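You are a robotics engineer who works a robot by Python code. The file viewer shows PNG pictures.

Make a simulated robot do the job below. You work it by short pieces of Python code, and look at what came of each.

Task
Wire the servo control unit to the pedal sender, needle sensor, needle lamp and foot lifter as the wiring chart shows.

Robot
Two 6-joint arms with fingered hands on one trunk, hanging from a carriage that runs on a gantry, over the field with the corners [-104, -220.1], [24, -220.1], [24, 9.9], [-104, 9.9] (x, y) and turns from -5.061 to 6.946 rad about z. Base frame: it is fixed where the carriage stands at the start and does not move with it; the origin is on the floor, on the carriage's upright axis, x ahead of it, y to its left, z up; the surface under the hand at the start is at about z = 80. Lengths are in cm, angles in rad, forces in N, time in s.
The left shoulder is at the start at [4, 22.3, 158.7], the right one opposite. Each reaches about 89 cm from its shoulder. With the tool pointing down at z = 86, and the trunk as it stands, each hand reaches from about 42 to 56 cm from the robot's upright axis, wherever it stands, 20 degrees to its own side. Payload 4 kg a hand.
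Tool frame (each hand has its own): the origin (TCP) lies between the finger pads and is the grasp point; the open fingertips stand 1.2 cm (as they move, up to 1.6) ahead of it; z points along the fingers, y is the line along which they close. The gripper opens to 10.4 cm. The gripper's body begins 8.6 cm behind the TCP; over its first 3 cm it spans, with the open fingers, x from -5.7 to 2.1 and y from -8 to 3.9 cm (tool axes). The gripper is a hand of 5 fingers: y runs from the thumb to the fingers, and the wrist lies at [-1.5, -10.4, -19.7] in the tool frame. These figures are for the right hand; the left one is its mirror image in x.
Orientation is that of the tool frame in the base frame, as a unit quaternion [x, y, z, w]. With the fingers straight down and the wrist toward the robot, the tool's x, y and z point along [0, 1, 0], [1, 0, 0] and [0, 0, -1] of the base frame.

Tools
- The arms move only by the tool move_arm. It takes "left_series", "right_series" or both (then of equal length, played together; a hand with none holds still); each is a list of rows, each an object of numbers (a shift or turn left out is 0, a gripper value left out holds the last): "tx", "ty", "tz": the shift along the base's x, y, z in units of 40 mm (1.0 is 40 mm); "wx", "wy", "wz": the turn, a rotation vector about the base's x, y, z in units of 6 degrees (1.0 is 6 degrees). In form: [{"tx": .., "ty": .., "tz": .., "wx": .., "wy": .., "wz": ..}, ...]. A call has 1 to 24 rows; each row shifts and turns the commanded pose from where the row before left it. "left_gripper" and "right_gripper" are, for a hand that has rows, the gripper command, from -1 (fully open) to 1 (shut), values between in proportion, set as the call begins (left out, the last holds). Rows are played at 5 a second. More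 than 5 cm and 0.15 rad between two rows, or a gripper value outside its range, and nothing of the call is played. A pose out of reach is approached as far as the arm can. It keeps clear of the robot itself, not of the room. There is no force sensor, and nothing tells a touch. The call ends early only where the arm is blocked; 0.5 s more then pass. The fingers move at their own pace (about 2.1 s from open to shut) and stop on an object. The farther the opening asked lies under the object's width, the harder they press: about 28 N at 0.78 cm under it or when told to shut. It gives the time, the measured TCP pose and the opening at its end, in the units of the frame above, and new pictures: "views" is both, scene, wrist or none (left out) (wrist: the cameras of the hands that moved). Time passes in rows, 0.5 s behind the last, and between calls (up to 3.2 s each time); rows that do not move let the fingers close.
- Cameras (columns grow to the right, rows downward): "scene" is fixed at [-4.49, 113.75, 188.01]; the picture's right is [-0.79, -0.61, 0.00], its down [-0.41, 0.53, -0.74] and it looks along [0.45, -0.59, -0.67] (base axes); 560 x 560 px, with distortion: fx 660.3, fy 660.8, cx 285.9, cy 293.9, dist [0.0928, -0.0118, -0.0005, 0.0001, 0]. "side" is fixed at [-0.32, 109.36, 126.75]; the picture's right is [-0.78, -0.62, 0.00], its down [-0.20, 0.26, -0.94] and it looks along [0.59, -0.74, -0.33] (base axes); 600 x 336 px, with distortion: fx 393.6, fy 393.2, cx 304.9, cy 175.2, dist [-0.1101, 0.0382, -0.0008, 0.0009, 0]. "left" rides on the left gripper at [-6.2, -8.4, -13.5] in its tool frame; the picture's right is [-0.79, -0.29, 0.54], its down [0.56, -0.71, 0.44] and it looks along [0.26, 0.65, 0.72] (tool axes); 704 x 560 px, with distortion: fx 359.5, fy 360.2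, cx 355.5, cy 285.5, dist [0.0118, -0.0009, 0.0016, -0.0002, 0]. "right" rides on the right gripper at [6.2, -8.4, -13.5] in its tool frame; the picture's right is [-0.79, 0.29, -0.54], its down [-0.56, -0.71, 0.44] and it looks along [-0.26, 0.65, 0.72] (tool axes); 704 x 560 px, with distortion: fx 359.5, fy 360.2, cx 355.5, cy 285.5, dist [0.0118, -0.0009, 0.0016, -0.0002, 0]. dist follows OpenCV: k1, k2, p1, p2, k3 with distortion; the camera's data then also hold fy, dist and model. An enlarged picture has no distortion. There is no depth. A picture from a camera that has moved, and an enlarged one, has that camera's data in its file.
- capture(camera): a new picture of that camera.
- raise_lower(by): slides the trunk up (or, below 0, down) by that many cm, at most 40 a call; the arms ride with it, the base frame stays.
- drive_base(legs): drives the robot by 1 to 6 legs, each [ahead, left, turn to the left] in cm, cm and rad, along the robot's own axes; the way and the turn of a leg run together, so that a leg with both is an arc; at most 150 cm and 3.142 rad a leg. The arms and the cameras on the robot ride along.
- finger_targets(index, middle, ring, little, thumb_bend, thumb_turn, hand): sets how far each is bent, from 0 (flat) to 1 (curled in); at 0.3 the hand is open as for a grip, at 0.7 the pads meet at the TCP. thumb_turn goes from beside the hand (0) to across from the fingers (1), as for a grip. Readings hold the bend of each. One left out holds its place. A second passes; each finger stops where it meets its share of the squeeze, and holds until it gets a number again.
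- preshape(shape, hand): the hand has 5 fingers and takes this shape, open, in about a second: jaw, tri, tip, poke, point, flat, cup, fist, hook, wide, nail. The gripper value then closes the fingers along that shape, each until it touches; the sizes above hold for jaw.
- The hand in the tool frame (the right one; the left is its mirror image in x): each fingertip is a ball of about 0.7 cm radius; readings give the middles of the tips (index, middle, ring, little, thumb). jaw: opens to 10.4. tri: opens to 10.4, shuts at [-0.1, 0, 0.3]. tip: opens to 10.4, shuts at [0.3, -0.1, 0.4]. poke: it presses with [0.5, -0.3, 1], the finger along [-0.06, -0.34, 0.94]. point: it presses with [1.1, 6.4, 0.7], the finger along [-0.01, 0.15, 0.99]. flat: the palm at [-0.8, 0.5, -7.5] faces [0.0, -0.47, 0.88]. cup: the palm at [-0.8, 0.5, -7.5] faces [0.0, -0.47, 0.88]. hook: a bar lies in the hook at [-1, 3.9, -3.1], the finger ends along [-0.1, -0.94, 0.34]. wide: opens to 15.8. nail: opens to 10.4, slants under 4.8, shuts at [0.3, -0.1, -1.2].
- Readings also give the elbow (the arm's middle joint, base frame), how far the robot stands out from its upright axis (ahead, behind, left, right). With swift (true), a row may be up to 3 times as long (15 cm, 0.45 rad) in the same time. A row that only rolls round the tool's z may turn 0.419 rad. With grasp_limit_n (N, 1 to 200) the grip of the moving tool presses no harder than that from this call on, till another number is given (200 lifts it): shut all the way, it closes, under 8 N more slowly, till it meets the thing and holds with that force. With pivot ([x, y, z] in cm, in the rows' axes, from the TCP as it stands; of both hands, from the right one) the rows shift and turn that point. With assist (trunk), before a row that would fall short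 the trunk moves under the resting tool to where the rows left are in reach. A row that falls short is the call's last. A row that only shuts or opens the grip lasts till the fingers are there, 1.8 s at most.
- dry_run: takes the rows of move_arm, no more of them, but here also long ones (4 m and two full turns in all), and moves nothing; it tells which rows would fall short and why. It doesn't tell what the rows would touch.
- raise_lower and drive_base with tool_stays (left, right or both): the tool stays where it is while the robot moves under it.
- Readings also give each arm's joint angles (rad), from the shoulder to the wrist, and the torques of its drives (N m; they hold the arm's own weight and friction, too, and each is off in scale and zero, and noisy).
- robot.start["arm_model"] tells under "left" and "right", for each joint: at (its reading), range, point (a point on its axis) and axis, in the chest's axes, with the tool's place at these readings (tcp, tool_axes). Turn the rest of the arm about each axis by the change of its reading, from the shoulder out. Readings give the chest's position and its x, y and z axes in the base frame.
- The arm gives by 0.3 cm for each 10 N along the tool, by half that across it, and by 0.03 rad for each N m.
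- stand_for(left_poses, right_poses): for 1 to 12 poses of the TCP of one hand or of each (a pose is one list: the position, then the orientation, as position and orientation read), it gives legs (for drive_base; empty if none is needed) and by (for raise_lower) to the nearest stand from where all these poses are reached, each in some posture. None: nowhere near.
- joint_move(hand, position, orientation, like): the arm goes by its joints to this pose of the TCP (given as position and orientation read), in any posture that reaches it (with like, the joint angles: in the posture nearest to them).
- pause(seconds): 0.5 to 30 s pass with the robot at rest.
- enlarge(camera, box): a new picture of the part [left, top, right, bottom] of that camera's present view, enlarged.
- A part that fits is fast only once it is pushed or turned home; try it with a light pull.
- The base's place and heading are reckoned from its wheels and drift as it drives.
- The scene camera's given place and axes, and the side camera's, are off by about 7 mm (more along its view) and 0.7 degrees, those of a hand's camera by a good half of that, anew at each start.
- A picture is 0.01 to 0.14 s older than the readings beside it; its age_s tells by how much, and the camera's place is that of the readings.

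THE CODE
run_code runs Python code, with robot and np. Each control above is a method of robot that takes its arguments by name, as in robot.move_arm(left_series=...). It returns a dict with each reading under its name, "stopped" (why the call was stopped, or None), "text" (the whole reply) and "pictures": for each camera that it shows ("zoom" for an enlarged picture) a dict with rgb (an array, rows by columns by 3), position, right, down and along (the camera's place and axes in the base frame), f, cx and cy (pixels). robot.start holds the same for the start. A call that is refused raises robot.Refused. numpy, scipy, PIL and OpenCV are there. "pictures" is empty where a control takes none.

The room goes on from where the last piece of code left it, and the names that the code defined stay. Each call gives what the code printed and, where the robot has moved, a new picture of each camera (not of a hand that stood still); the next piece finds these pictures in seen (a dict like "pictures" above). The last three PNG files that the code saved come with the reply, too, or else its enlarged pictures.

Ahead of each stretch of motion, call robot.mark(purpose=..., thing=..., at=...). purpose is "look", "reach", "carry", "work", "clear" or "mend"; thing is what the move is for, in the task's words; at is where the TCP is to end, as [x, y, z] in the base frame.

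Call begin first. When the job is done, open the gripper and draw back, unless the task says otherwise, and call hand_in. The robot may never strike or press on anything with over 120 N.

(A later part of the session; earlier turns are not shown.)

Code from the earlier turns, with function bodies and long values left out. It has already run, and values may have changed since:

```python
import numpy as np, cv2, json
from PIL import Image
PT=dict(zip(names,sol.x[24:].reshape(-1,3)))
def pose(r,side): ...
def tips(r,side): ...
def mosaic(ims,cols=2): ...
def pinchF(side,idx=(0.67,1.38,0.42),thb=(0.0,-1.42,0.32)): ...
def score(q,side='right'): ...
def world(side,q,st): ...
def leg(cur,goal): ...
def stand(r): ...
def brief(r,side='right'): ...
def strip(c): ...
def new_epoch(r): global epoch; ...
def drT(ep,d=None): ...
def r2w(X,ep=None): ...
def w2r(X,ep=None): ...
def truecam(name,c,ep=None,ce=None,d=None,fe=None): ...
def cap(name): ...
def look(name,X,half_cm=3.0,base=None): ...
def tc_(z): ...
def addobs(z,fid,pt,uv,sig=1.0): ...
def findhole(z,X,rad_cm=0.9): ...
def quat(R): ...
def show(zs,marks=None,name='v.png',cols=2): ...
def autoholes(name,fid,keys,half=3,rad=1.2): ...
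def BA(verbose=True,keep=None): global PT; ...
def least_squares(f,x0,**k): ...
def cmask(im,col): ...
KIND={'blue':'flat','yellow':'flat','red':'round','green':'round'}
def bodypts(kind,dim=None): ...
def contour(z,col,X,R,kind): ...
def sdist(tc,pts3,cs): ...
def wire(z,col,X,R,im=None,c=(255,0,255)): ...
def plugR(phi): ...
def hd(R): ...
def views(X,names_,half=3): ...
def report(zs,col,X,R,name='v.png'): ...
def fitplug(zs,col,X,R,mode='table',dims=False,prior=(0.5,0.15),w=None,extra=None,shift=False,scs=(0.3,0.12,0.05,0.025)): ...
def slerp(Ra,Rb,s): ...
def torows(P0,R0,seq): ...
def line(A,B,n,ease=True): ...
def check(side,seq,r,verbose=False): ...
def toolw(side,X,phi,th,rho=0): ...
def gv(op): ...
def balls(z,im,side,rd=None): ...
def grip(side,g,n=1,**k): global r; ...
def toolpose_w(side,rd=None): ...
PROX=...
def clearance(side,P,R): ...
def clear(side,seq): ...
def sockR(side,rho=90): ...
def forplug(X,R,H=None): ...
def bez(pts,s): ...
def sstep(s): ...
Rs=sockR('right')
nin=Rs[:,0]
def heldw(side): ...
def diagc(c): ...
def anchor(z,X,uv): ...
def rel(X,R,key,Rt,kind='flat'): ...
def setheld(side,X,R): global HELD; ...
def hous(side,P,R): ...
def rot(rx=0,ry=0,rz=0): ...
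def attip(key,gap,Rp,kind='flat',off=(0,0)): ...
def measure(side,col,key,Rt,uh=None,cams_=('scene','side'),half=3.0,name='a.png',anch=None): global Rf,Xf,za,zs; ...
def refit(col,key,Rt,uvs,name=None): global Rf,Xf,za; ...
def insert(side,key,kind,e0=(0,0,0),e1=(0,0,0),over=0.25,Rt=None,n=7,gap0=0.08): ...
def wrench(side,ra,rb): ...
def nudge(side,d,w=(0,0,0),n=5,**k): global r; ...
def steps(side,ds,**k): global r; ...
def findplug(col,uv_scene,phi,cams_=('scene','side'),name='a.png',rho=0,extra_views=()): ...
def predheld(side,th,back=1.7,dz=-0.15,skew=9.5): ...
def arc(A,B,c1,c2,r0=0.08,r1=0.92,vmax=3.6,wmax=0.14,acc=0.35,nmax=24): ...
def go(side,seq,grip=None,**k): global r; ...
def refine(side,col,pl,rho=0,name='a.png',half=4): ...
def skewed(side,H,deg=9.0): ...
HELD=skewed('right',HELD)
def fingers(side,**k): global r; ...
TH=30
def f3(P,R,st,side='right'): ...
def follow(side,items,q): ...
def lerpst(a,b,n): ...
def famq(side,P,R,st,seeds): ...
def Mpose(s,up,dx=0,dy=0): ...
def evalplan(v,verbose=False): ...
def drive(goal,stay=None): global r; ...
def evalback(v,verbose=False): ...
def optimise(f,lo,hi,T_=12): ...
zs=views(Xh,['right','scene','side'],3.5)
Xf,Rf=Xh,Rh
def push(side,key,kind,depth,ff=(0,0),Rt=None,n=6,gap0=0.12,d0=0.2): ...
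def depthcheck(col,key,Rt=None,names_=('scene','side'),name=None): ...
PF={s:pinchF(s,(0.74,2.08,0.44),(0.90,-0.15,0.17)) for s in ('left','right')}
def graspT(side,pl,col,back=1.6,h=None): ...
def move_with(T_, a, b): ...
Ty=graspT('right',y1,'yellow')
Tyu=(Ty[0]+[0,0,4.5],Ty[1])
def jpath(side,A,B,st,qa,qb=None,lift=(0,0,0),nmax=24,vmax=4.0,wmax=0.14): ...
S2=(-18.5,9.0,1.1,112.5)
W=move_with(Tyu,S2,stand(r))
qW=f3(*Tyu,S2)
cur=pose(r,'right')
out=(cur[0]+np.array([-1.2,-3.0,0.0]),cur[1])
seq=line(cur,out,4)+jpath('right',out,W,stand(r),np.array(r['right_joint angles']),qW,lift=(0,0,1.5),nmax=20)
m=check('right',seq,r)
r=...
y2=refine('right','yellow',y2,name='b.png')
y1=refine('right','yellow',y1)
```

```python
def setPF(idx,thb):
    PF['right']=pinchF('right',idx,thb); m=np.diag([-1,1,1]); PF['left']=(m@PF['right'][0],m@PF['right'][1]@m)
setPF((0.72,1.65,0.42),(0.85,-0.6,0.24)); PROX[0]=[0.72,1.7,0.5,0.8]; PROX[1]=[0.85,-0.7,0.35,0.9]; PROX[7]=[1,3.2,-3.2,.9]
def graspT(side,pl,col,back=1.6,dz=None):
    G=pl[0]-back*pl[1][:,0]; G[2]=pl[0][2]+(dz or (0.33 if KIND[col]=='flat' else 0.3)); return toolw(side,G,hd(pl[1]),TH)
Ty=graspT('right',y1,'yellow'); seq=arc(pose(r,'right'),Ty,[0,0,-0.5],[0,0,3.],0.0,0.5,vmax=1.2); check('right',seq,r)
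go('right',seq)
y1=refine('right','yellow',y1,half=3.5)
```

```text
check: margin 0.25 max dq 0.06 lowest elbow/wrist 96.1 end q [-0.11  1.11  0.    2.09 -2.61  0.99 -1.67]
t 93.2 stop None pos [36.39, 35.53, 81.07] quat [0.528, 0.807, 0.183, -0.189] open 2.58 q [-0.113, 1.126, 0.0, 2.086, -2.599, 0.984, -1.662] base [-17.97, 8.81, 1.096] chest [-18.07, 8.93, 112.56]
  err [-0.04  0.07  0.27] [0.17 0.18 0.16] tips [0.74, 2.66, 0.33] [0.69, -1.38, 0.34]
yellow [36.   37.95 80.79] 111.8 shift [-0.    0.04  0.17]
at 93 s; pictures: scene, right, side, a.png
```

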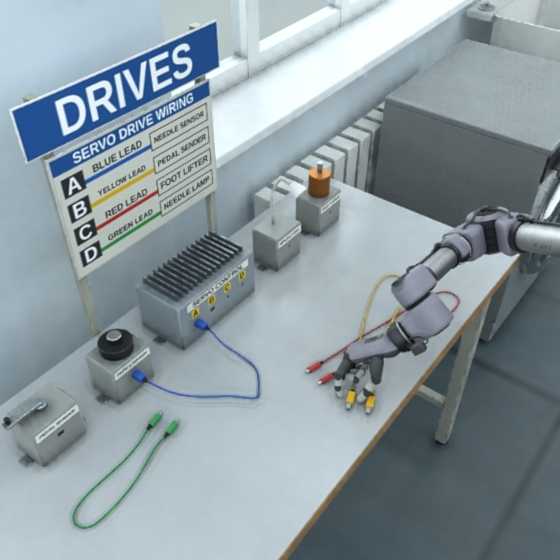

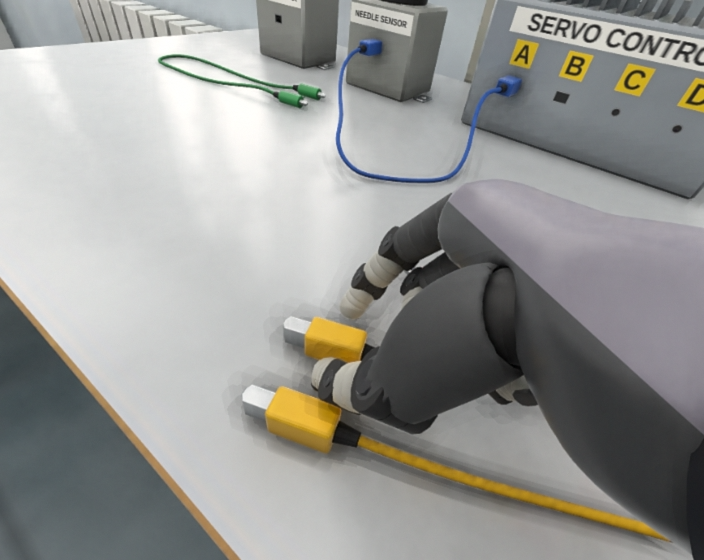

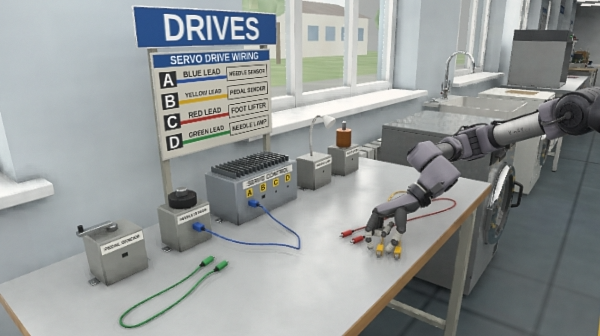

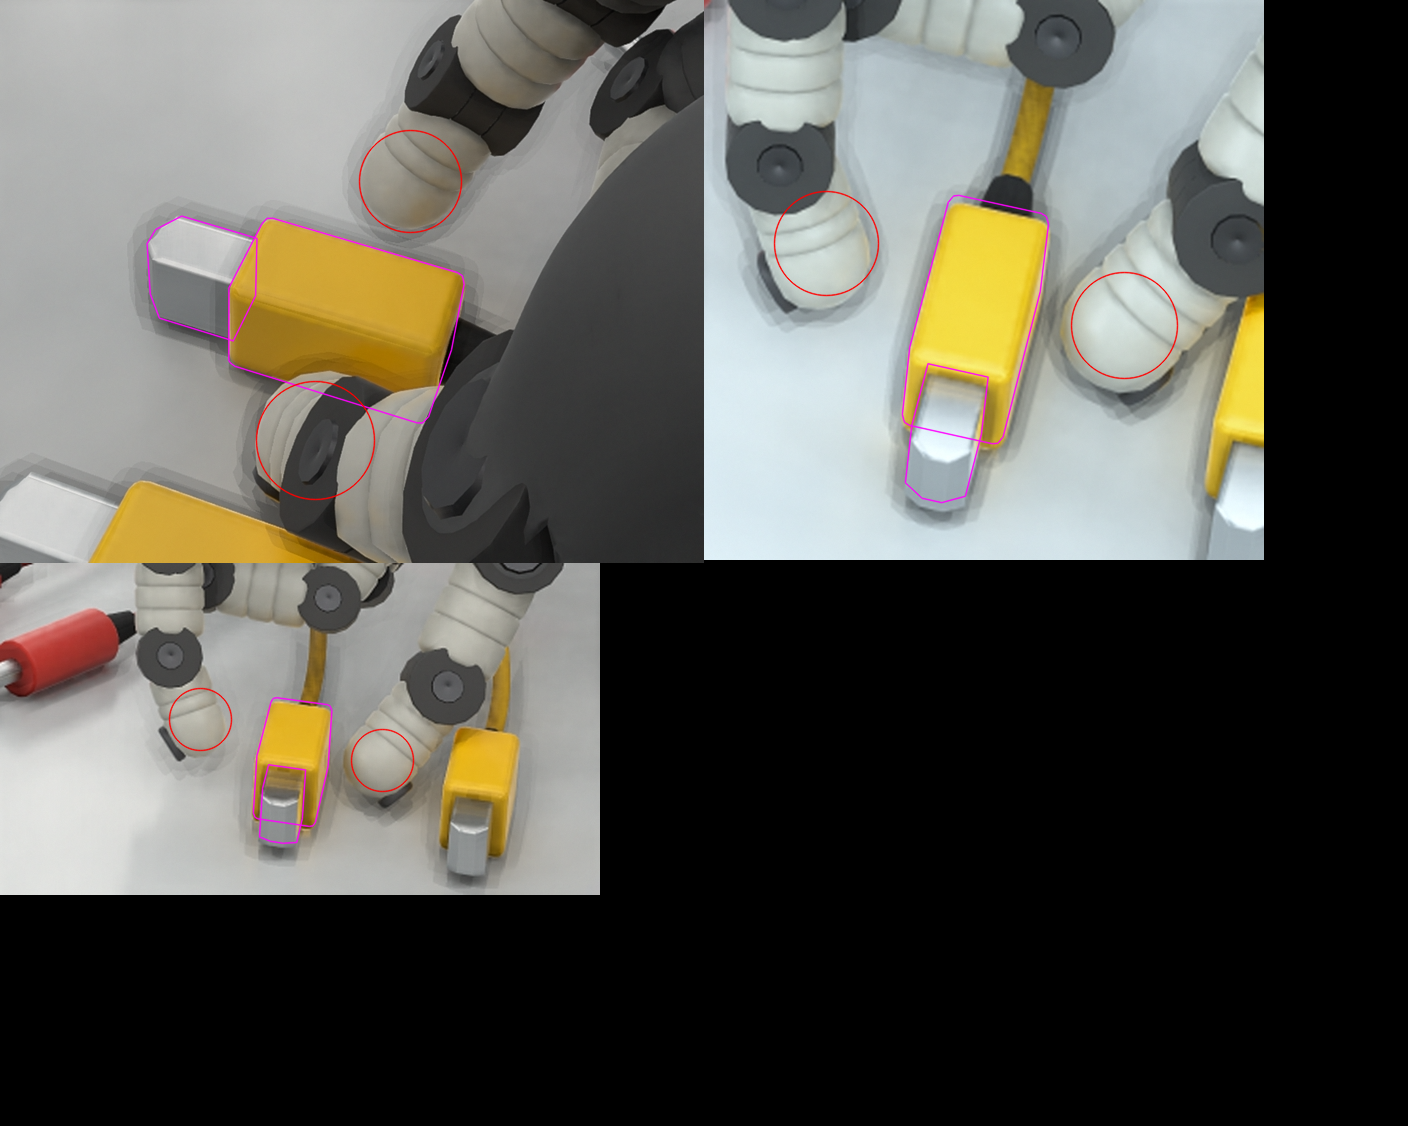

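```python
def heldfit(side,col,pl,name='a.png',half=3.2):
    global zs
    zs=views(pl[0]-1.3*pl[1][:,0],[side,'scene','side'],half)
    h=fitplug(zs,col,*pl,mode='free',w=[1,.8,.6],shift=True,scs=(0.5,0.3,0.12)); h=fitplug(zs,col,*h,mode='free',w=[1,.8,.6],shift=True,scs=(0.12,0.05,0.025))
    print(h[0],hd(h[1]).round(1),'z row',h[1][2]); Image.fromarray(mosaic([balls(z,wire(z,col,*h),side) for z in zs],2)).save(name)
    setheld(side,*h); tp=np.array(r[side+'_fingertips'])[[0,4]]; print('tips in plug frame',(tp-HELD[0])@HELD[1]); return h
fingers('right',index=0.68,thumb_bend=0.77,thumb_turn=0.96)
y1h=heldfit('right','yellow',y1)
```

```text
t 94.5 None open 0.91 bend [0.52, 0.93, 0.95, 0.96, 0.71, 0.92] tips [0.84, 2.64, 0.71] [1.45, 0.45, -0.14]
[36.23 37.99 80.94] 105.8 z row [ 0.07 -0.    1.  ]
tips in plug frame [[-1.15 -2.08 -0.13]
 [-1.24  0.2   0.7 ]]
at 95 s; pictures: scene, right, side, a.png
```

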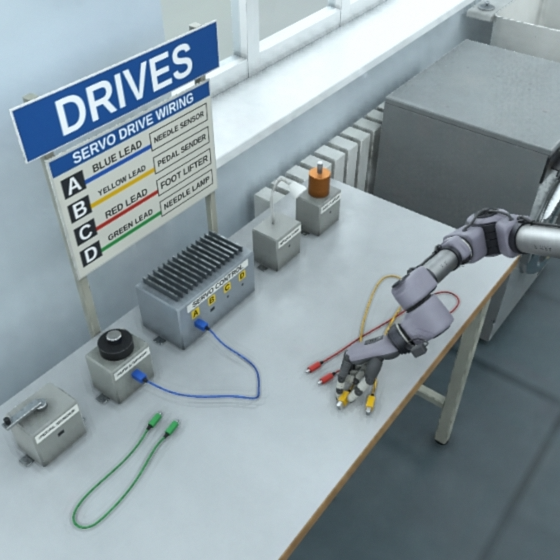

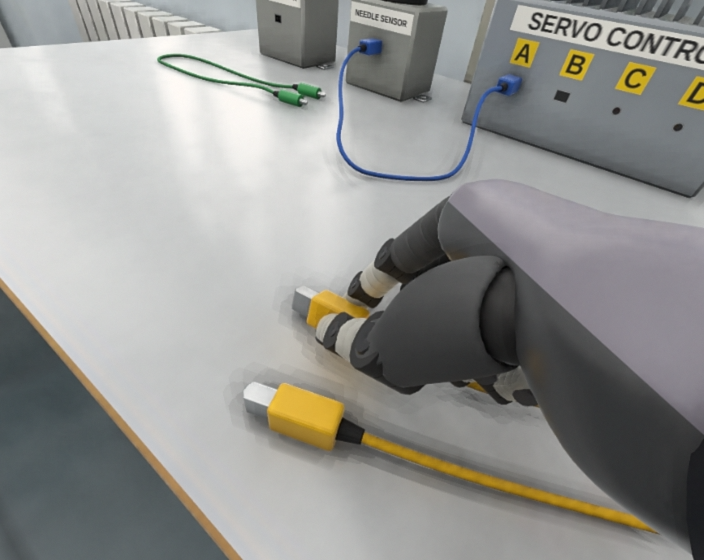

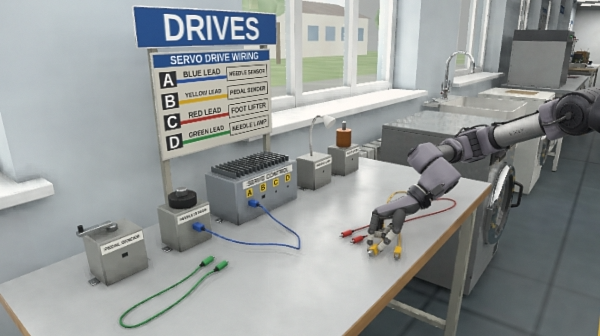

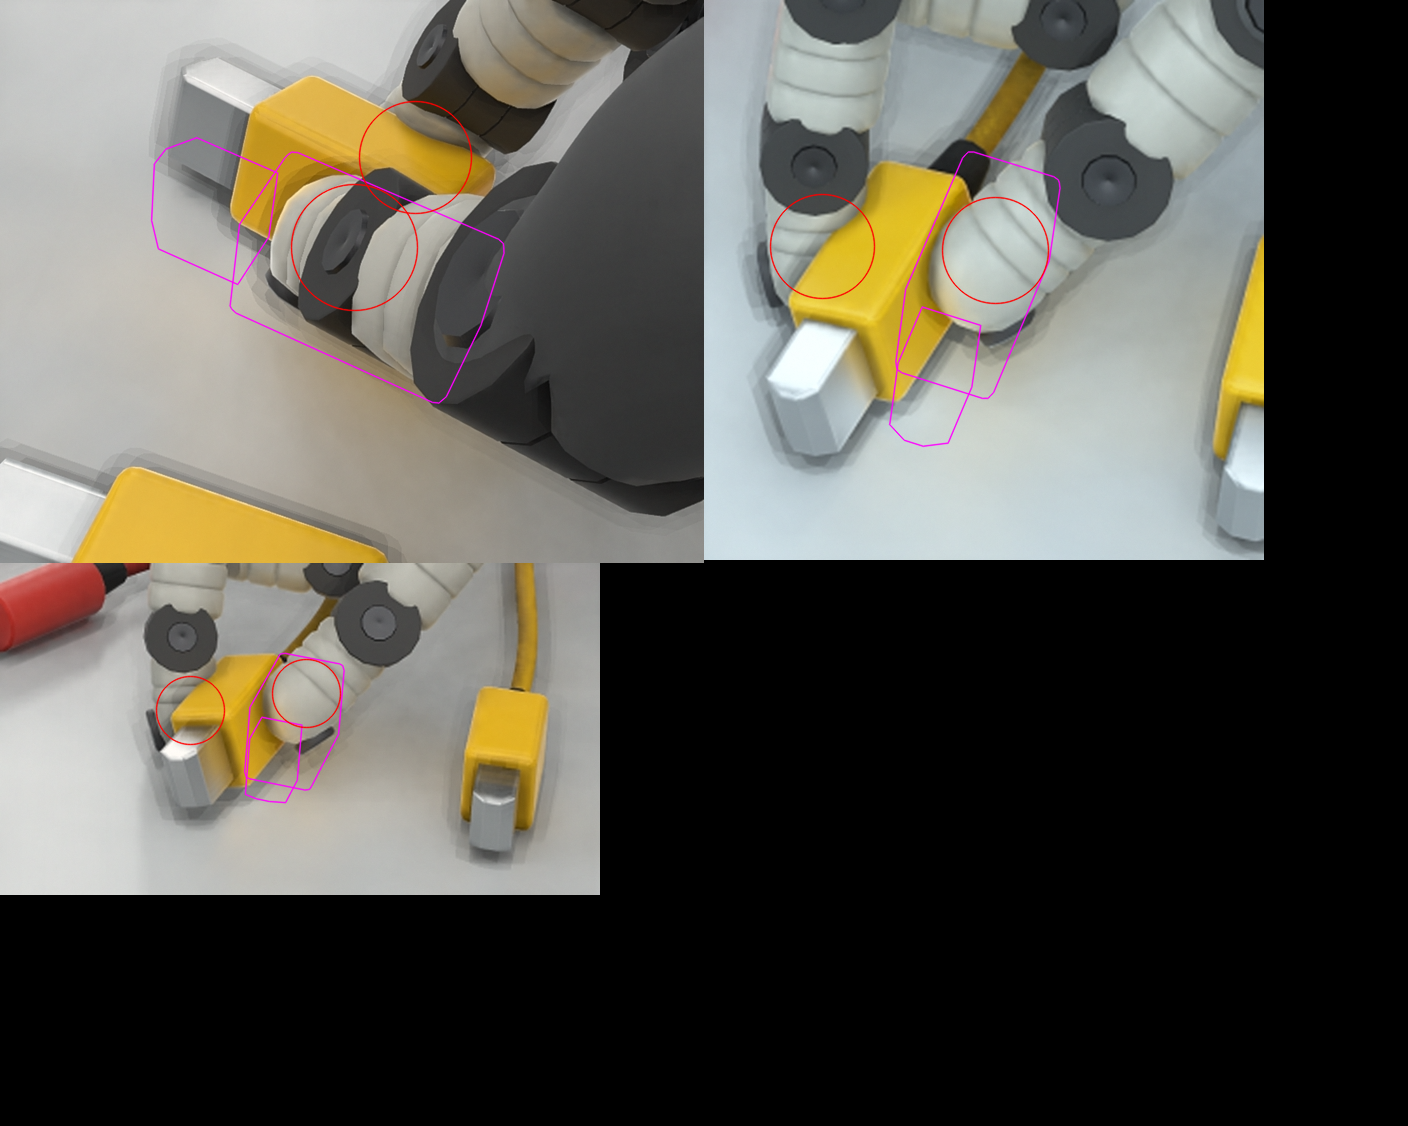

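```python
def heldfit(side,col,pl,name='a.png',half=3.2,fresh=True):
    global zs
    tp=r2w(tips(r,side))[[0,4]]; yv=(tp[1]-tp[0])*(1 if side=='right' else -1); yv/=np.linalg.norm(yv)
    xv=pl[1][:,0]-yv*(yv@pl[1][:,0]); xv/=np.linalg.norm(xv); R0=np.array([xv,yv,np.cross(xv,yv)]).T; X0=tp.mean(0)+xv*1.55-0.2*R0[:,2]
    if fresh: zs=views(tp.mean(0),[side,'scene','side'],half)
    h=fitplug(zs,col,X0,R0,mode='free',w=[1,.8,.6],shift=True,scs=(0.5,0.3,0.12)); h=fitplug(zs,col,*h,mode='free',w=[1,.8,.6],shift=True,scs=(0.12,0.05,0.025))
    print(h[0],hd(h[1]).round(1),'z row',h[1][2]); Image.fromarray(mosaic([balls(z,wire(z,col,*h),side) for z in zs],2)).save(name)
    setheld(side,*h); tp=np.array(r[side+'_fingertips'])[[0,4]]; print('tips in plug frame',(tp-HELD[0])@HELD[1]); return h
y1h=heldfit('right','yellow',y1)
```

```text
[37.35 38.86 80.88] 96.1 z row [-0.05  0.32  0.95]
tips in plug frame [[-1.52 -1.04  0.14]
 [-2.08  1.32  0.16]]
at 95 s; pictures: a.png
```

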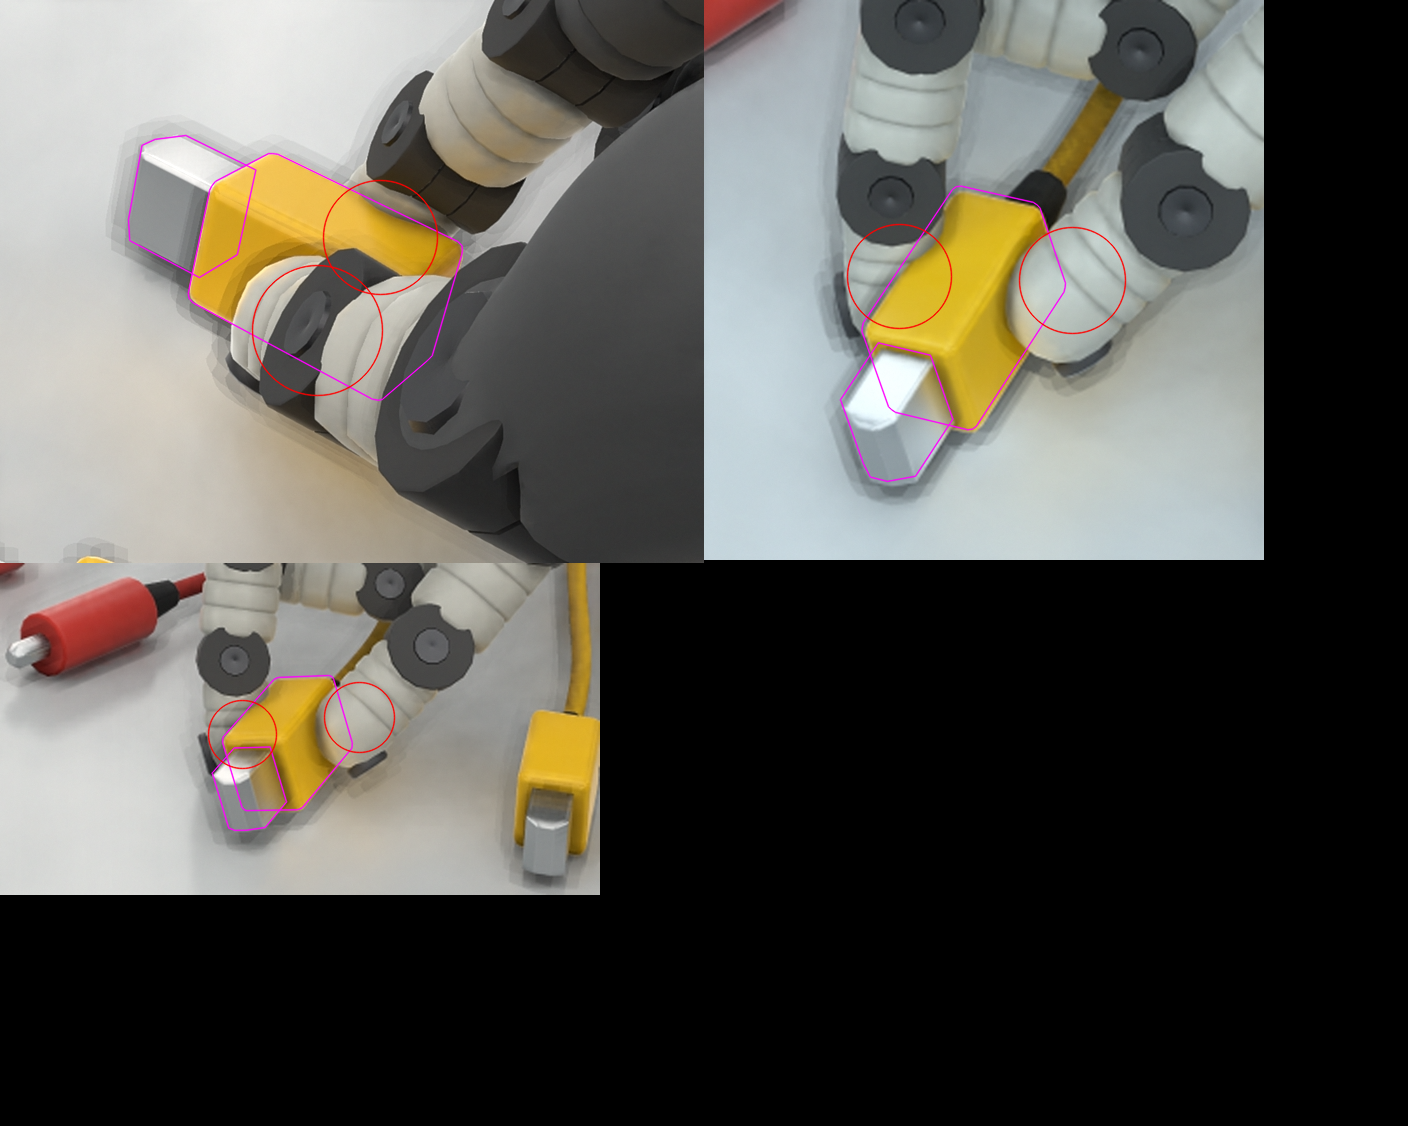

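```python
robot.mark(purpose='carry',thing='yellow lead plug to socket B of the servo control unit',at=[float(a) for a in forplug(PT['B'],Rs)[0]])
cur=pose(r,'right'); H0=HELD
go('right',line(cur,(cur[0]+[1.0,0,4.0],cur[1]),5)); print(r['right_bend'])
y1h=heldfit('right','yellow',y1h); print(H0,HELD)
pre=attip('B',0.9,Rs); fin=forplug(PT['B']+nin*0.8,Rs); print(hous('right',*fin),np.round(clearance('right',*pre),2))
seq=arc(pose(r,'right'),pre,[4,0,5.],[-10,0,4.],0.0,0.9); print(len(seq)); check('right',seq+[fin],r); clear('right',seq)
```

```text
t 95.9 stop None pos [37.53, 35.41, 84.53] quat [0.529, 0.807, 0.183, -0.186] open 0.91 q [-0.073, 1.253, 0.0, 2.094, -2.499, 0.991, -1.614] base [-17.97, 8.82, 1.096] chest [-18.2, 8.95, 112.53]
  err [ 0.05 -0.07 -0.13] [-0.43  0.15  0.06] tips [0.81, 2.68, 0.7] [1.42, 0.52, -0.16]
[0.52, 0.93, 0.95, 0.96, 0.71, 0.93]
[38.34 38.7  84.73] 97.7 z row [-0.06  0.3   0.95]
tips in plug frame [[-1.48 -1.11  0.12]
 [-1.98  1.24  0.22]]
(array([2.45, 2.08, 1.42]), array([[ 0.79,  0.44,  0.42],
       [ 0.27, -0.87,  0.42],
       [ 0.55, -0.22, -0.81]])) (array([2.4 , 2.  , 1.37]), array([[ 0.8 ,  0.41,  0.44],
       [ 0.24, -0.89,  0.4 ],
       [ 0.55, -0.21, -0.81]]))
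(np.float64(6.89), array([67.5 , 27.35, 99.59])) [2.01 4.   3.32 0.  ]
20
check: margin 0.32 max dq 0.18 lowest elbow/wrist 94.8 end q [ 0.67  0.83  0.    0.93 -2.52  0.96 -0.6 ]
table 2.01 part 4 row 19 | boxes 3.32 part 0 row 19 | end [2.01 4.   3.32 0.  ]
at 96 s; pictures: scene, right, side, a.png
```

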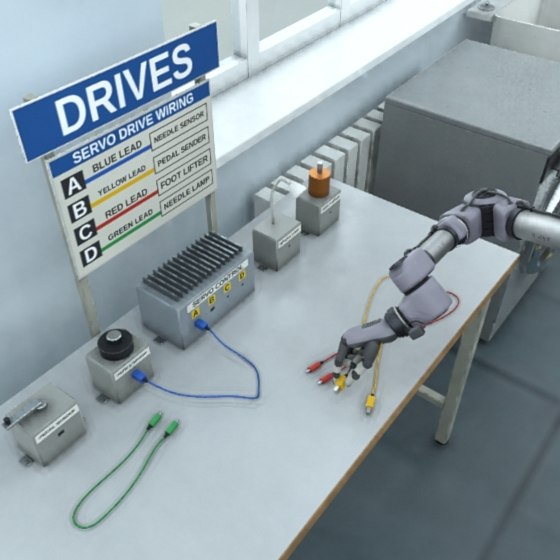

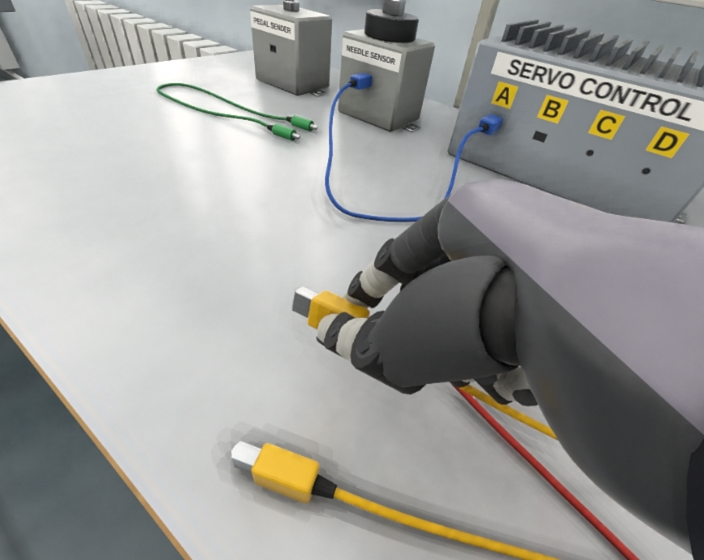

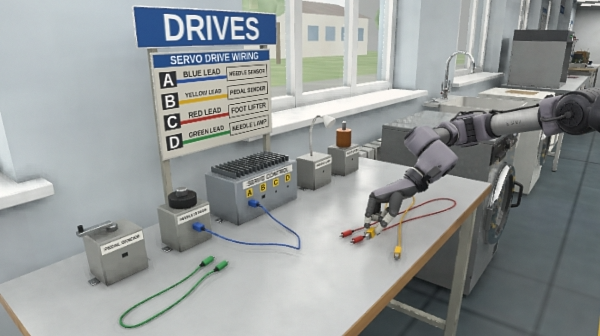

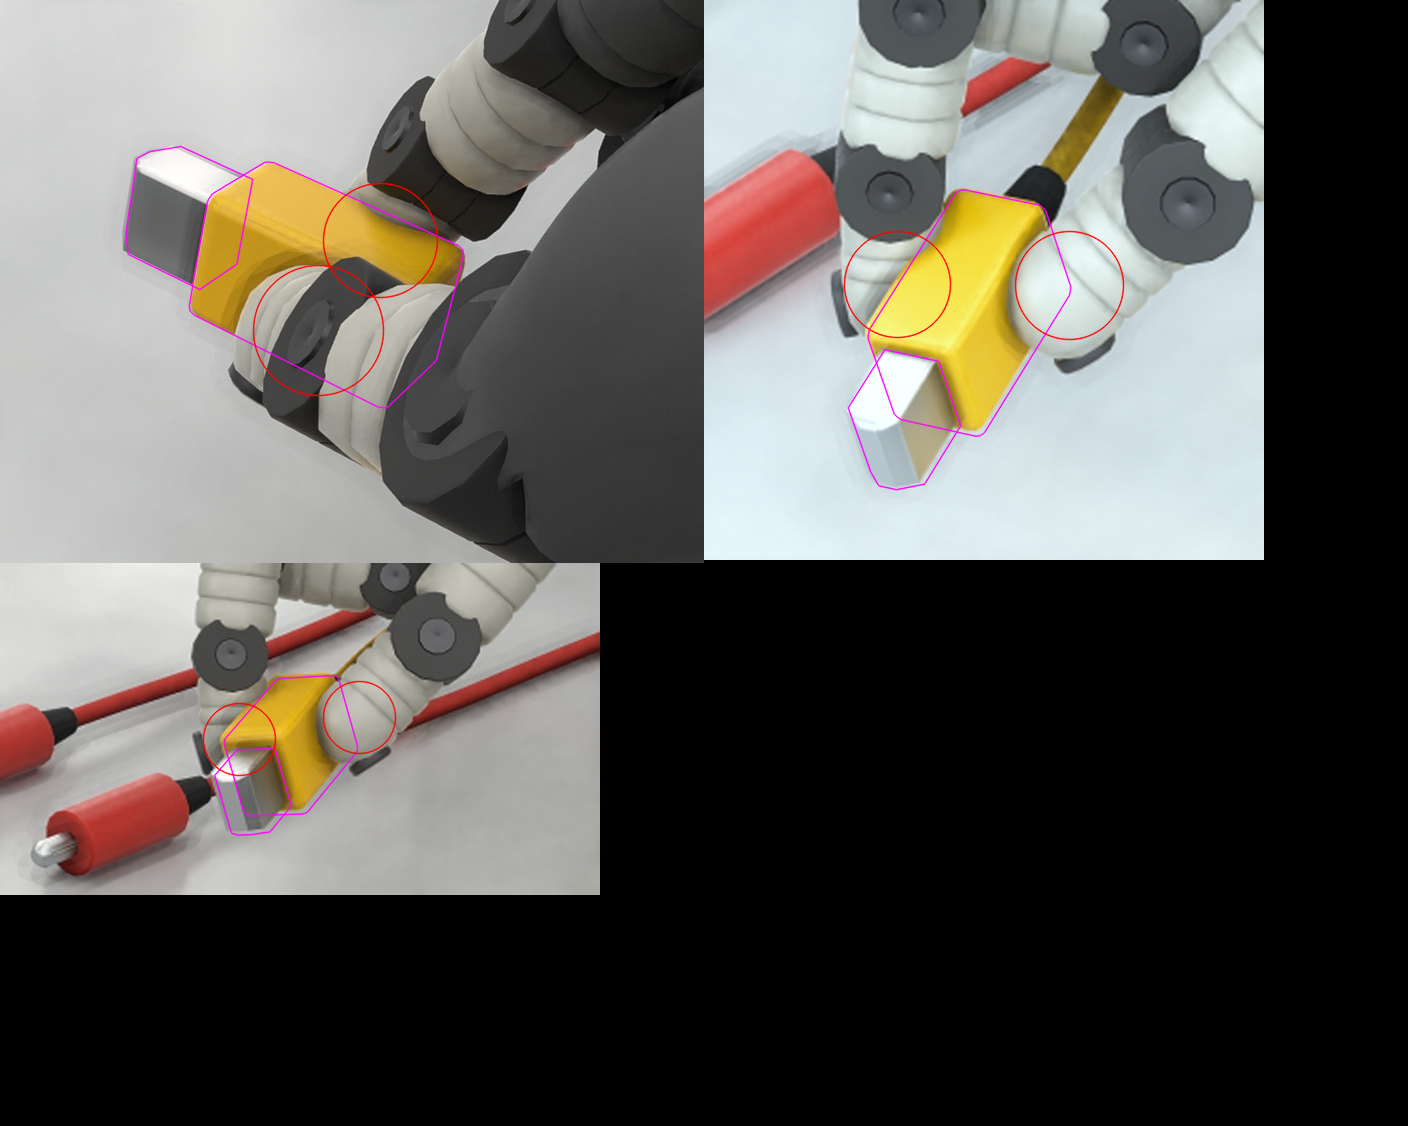

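```python
go('right',seq)
measure('right','yellow','B',Rs,half=3.2)
```

```text
t 100.4 stop None pos [67.7, 38.37, 86.59] quat [0.777, -0.061, 0.31, -0.544] open 0.9 q [0.564, 0.862, 0.0, 1.108, -2.531, 1.023, -0.471] base [-17.97, 8.82, 1.096] chest [-18.2, 8.95, 112.53]
  err [0.04 0.03 0.15] [-0.13 -0.11 -0.1 ] tips [0.81, 2.68, 0.7] [1.42, 0.52, -0.16]
tip rel socket [-0.87  0.07  0.06] front [-2.17  0.07  0.02] rot err deg (roll,pitch,yaw) [-0.78 -1.75  0.33]
moved in hand [-0.01  0.05 -0.14] [-0.65 -1.64  0.43]
at 100 s; pictures: scene, right, side, a.png
```

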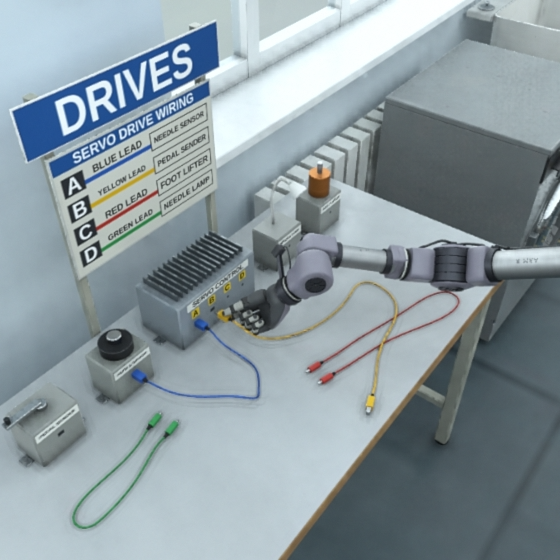

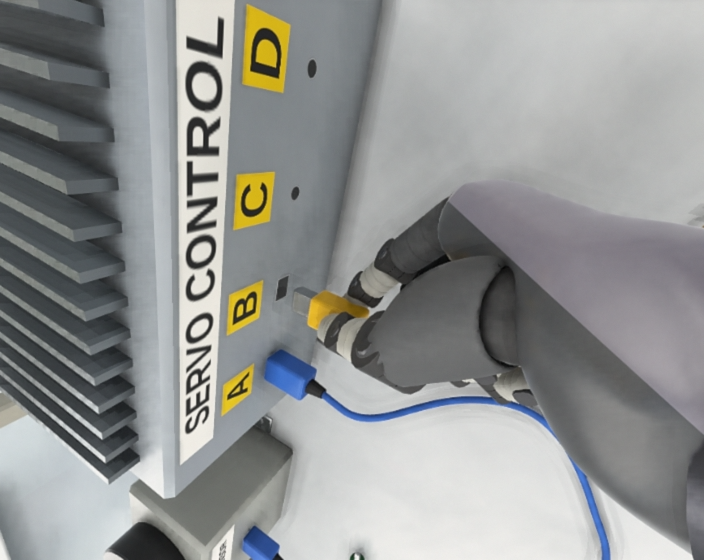

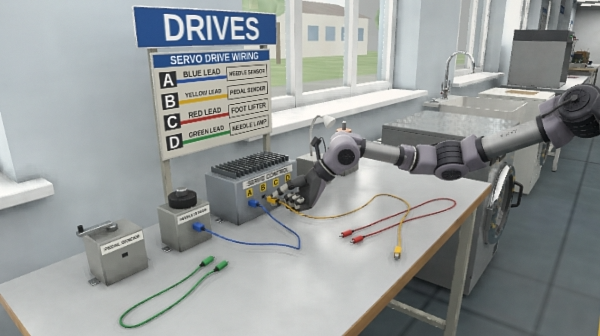

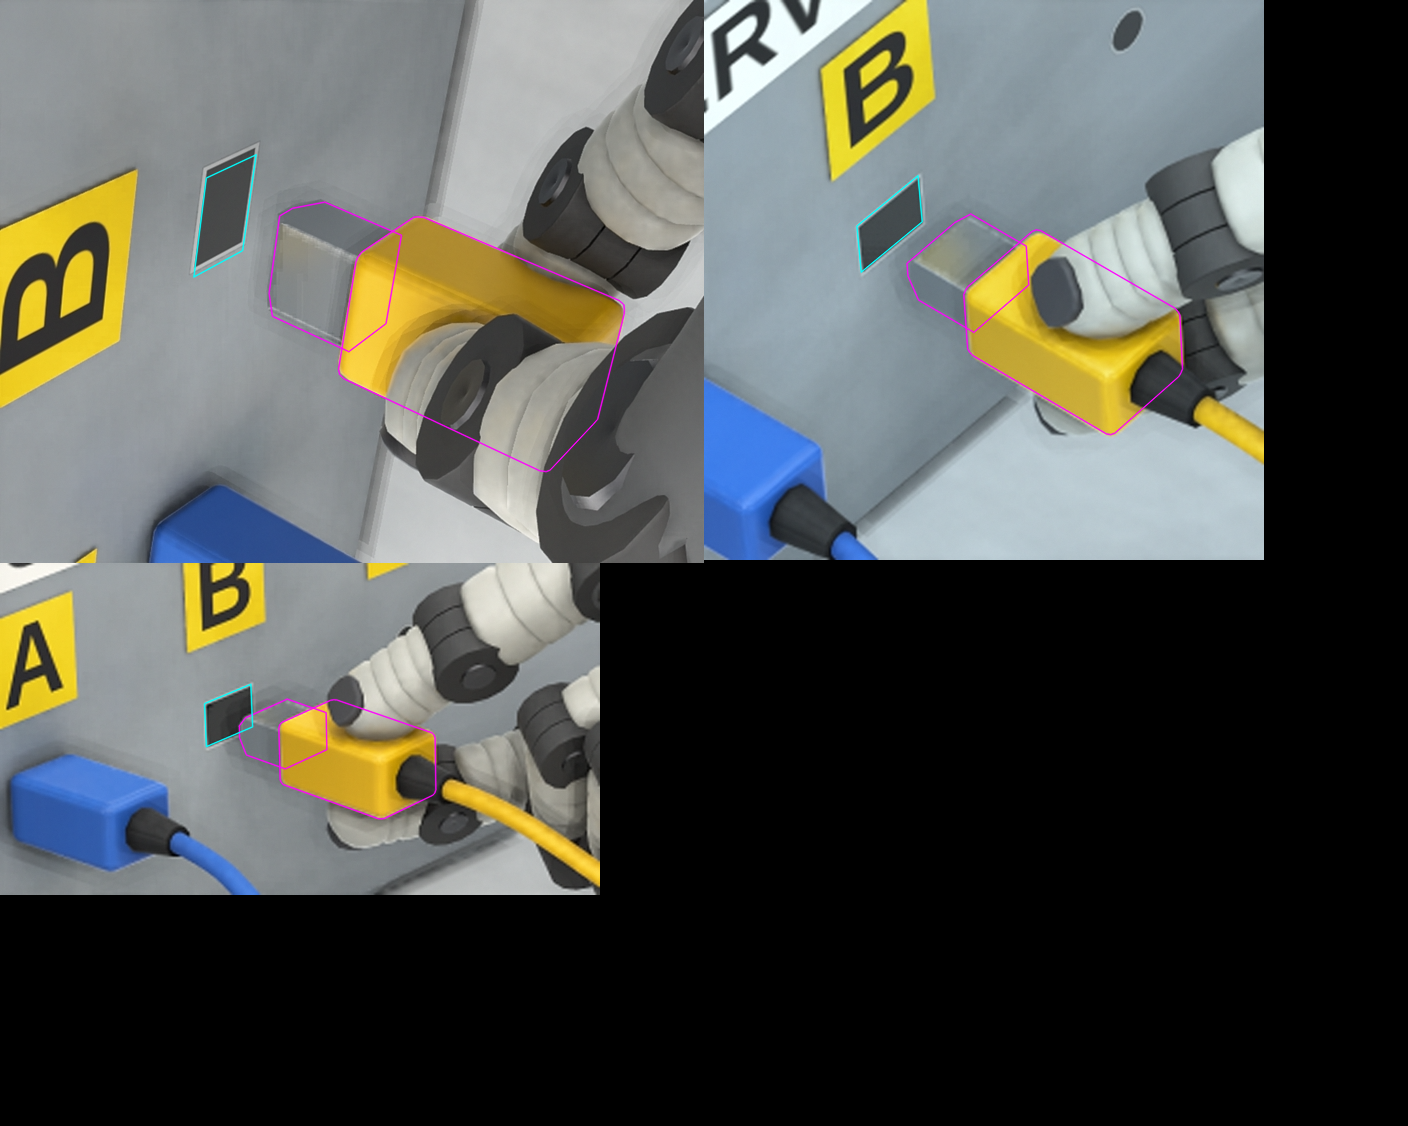

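```python
uvs=[diagc([(204,168),(258,143),(244,245),(191,274)]),findhole(zs[1],PT['B'],0.3)[0],None]
addobs(zs[0],'r10','B',uvs[0],1.0)
refit('yellow','B',Rs,uvs); setheld('right',Xf,Rf); r_free=r
robot.mark(purpose='work',thing='push the yellow plug home in socket B',at=[float(a) for a in forplug(PT['B'],Rs)[0]])
go('right',push('right','B','flat',1.0,(0.0,0.15)))
wrench('right',r,r_free)
measure('right','yellow','B',Rs)
```

```text
right anchor shift px [ 0.07 -7.13]
scene anchor shift px [1.06 1.22]
tip rel socket [-0.91  0.12  0.12] front [-2.21  0.11  0.08] rot err deg (roll,pitch,yaw) [-1.66 -1.87  0.25]
t 102.5 stop None pos [69.48, 38.15, 86.73] quat [0.774, -0.078, 0.294, -0.555] open 0.85 q [0.627, 0.857, 0.0, 0.984, -2.471, 0.991, -0.55] base [-17.98, 8.82, 1.096] chest [-18.31, 9.0, 112.65]
  err [-0.18 -0.1  -0.05] [0.23 0.43 0.11] tips [0.81, 2.68, 0.7] [1.32, 0.47, -0.15]
dtau [ 2.81  4.11 -0.07 -0.35 -0.39  0.02] force by hand [ 4.21 -2.35  3.95] resid [ 0.4  -0.05 -0.36  0.14  0.57 -0.17]
tip rel socket [ 0.7   0.   -0.04] front [-0.6  -0.04 -0.05] rot err deg (roll,pitch,yaw) [-1.33 -0.58  1.57]
moved in hand [-0.11  0.05 -0.12] [-1.55 -1.02  1.47]
at 103 s; pictures: scene, right, side, a.png
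```

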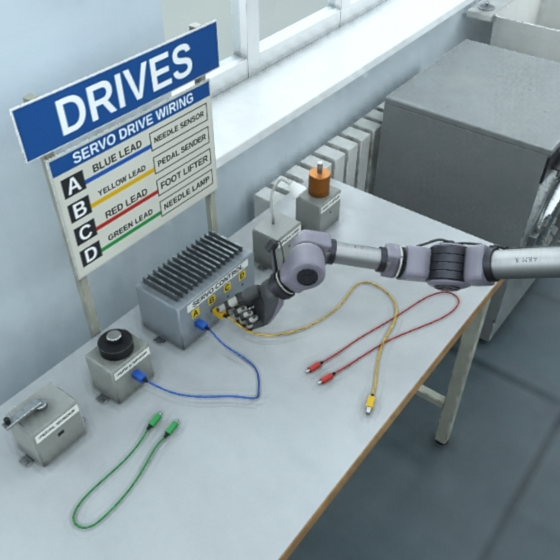

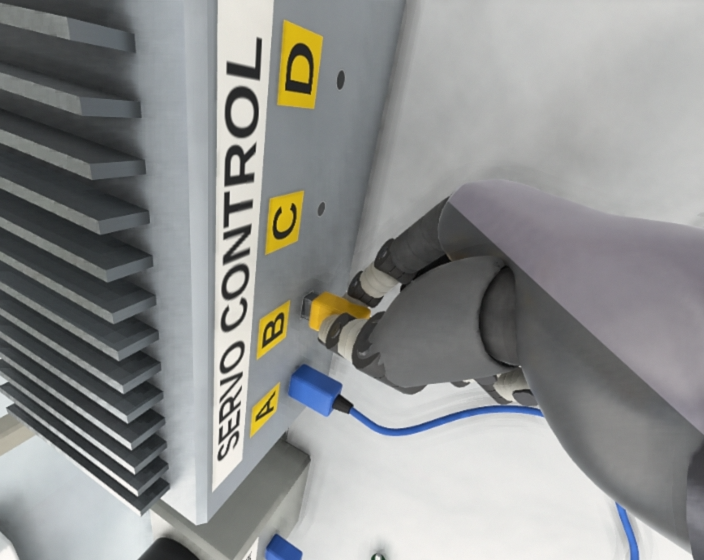

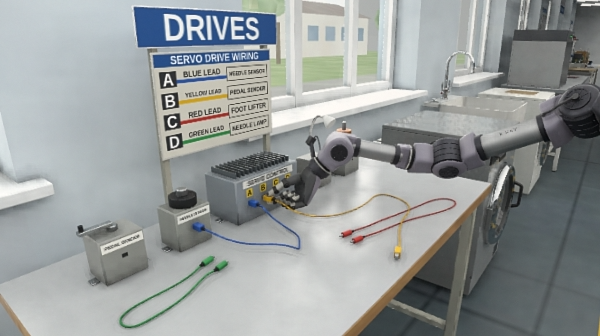

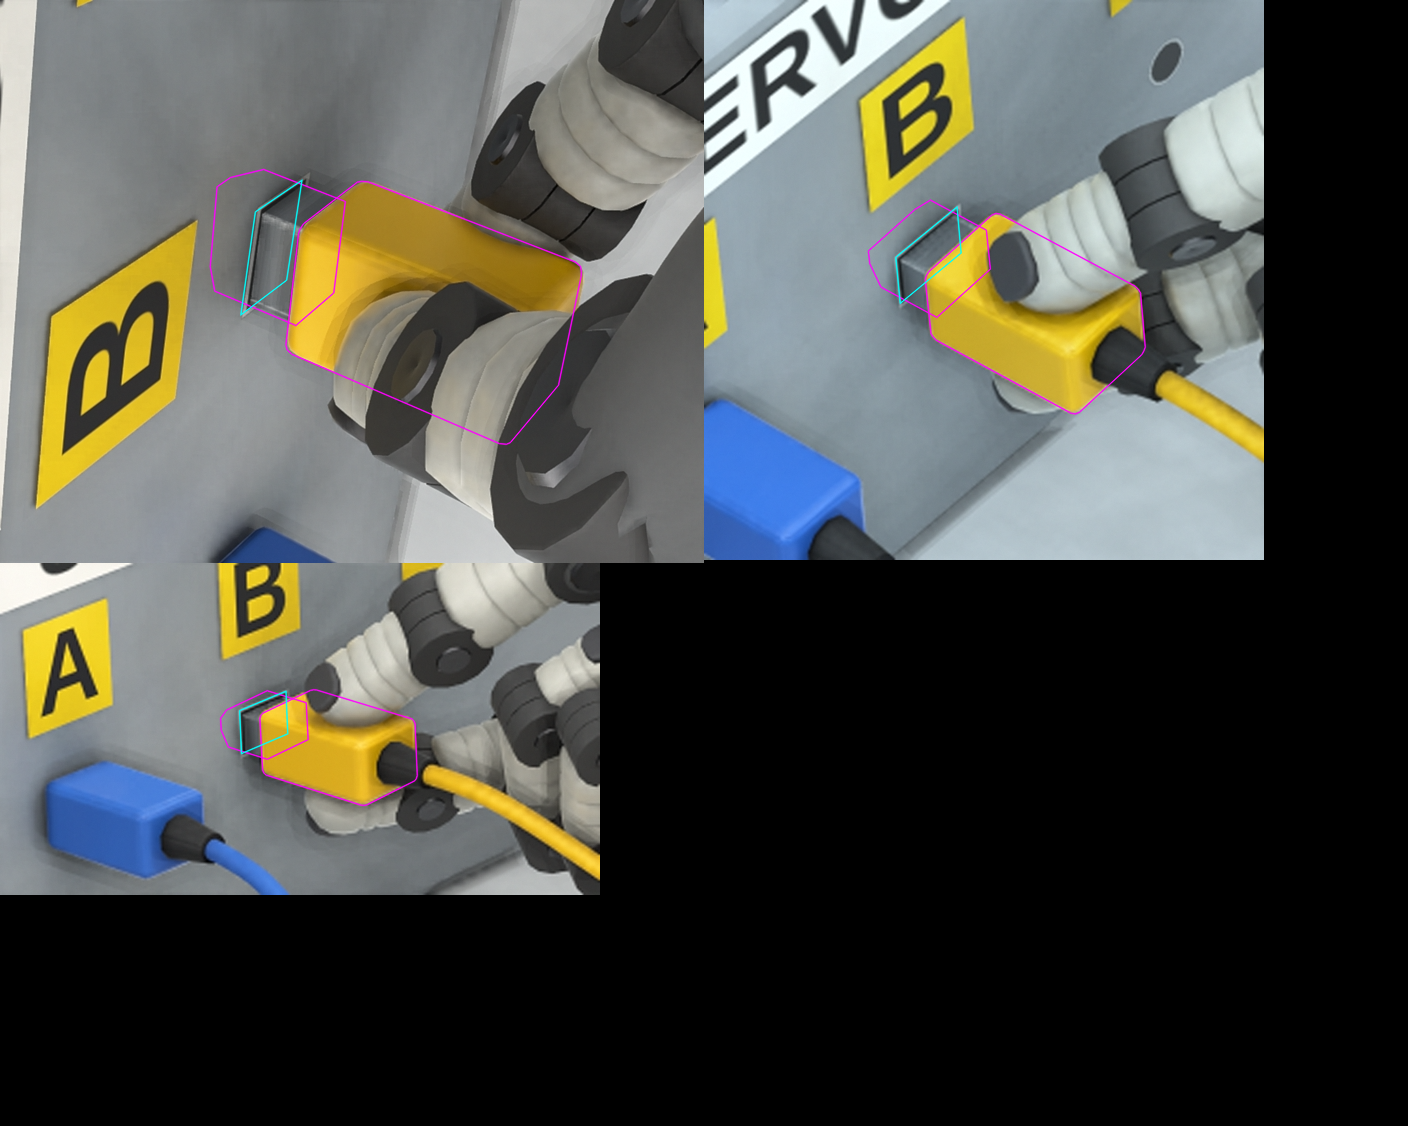

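```python
setheld('right',Xf,Rf)
nudge('right',[1.2,0.08,0.05],n=6); wrench('right',r,r_free); r_press=r
zz=depthcheck('yellow','B',name='b.png')
```

```text
t 104.2 stop None pos [70.59, 38.27, 86.55] quat [0.775, -0.079, 0.294, -0.553] open 0.53 q [0.677, 0.845, 0.0, 0.909, -2.475, 0.974, -0.599] base [-17.96, 8.82, 1.096] chest [-18.36, 8.97, 112.65]
  tips [0.85, 2.46, 0.69] [1.27, 0.79, -0.1]
dtau [ 2.37  1.63 -0.6  -0.37 -0.7  -0.05] force by hand [ 9.4   4.   -0.16] resid [ 0.45 -0.05 -0.42  0.11  0.6  -0.19]
yellow B front rel socket (fixed cameras) [-0.21 -0.03 -0.04]
at 104 s; pictures: scene, right, side, b.png
```

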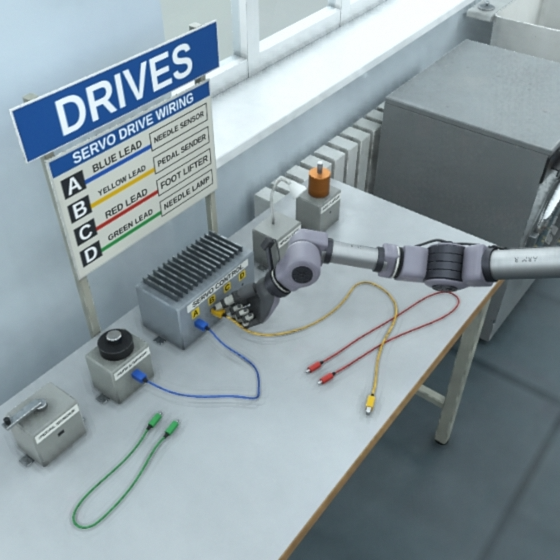

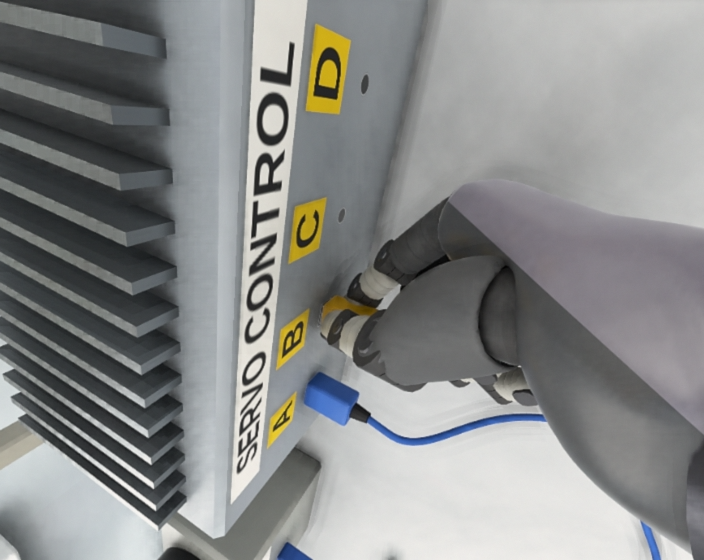

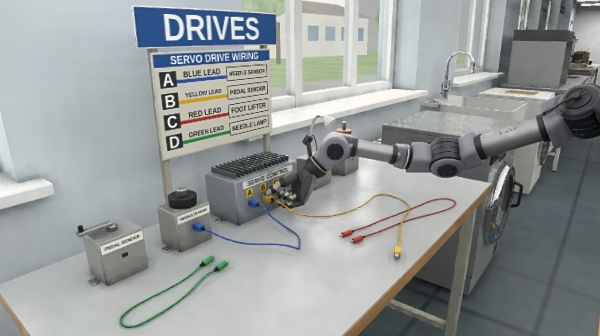

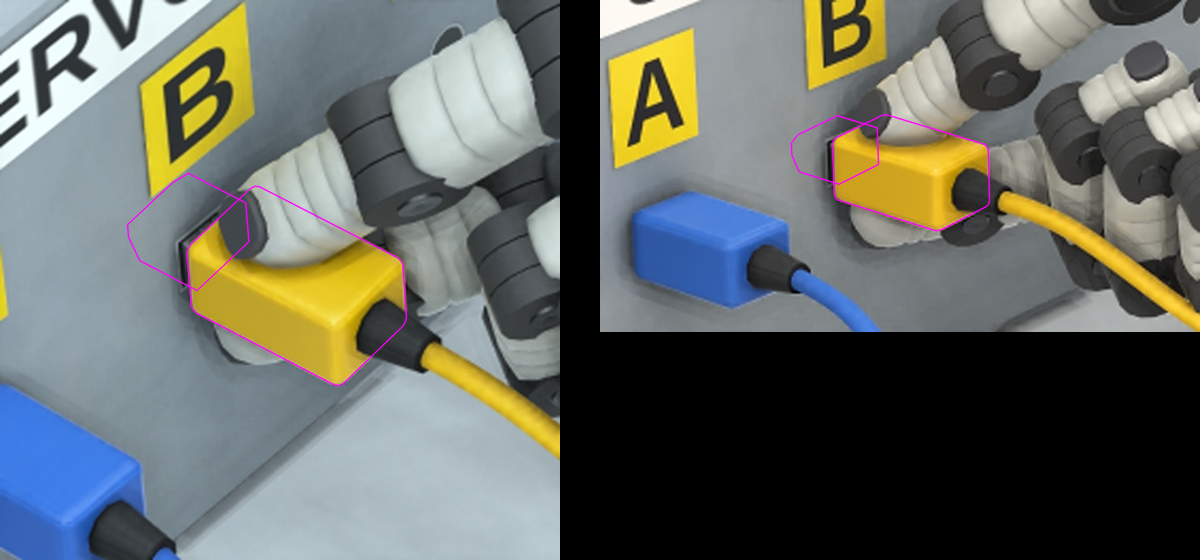

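```python
print(r['right_bend'])
zs=views(PT['B']-nin*1.5,['right','scene','side'],2.8)
Xp,Rp=PT['B']+np.array([-0.21,0,-0.02]),Rs
Image.fromarray(mosaic([balls(z,wire(z,'yellow',Xp,Rp),'right') for z in zs],2)).save('a.png')
print('tips rel plug (x along, y up, z right)',(r2w(tips(r,'right'))[[0,4]]-Xp)@Rp)
```

```text
[0.53, 0.93, 0.95, 0.96, 0.71, 0.93]
tips rel plug (x along, y up, z right) [[-0.66 -0.86  0.11]
 [-1.08  0.98  0.31]]
at 104 s; pictures: a.png
```

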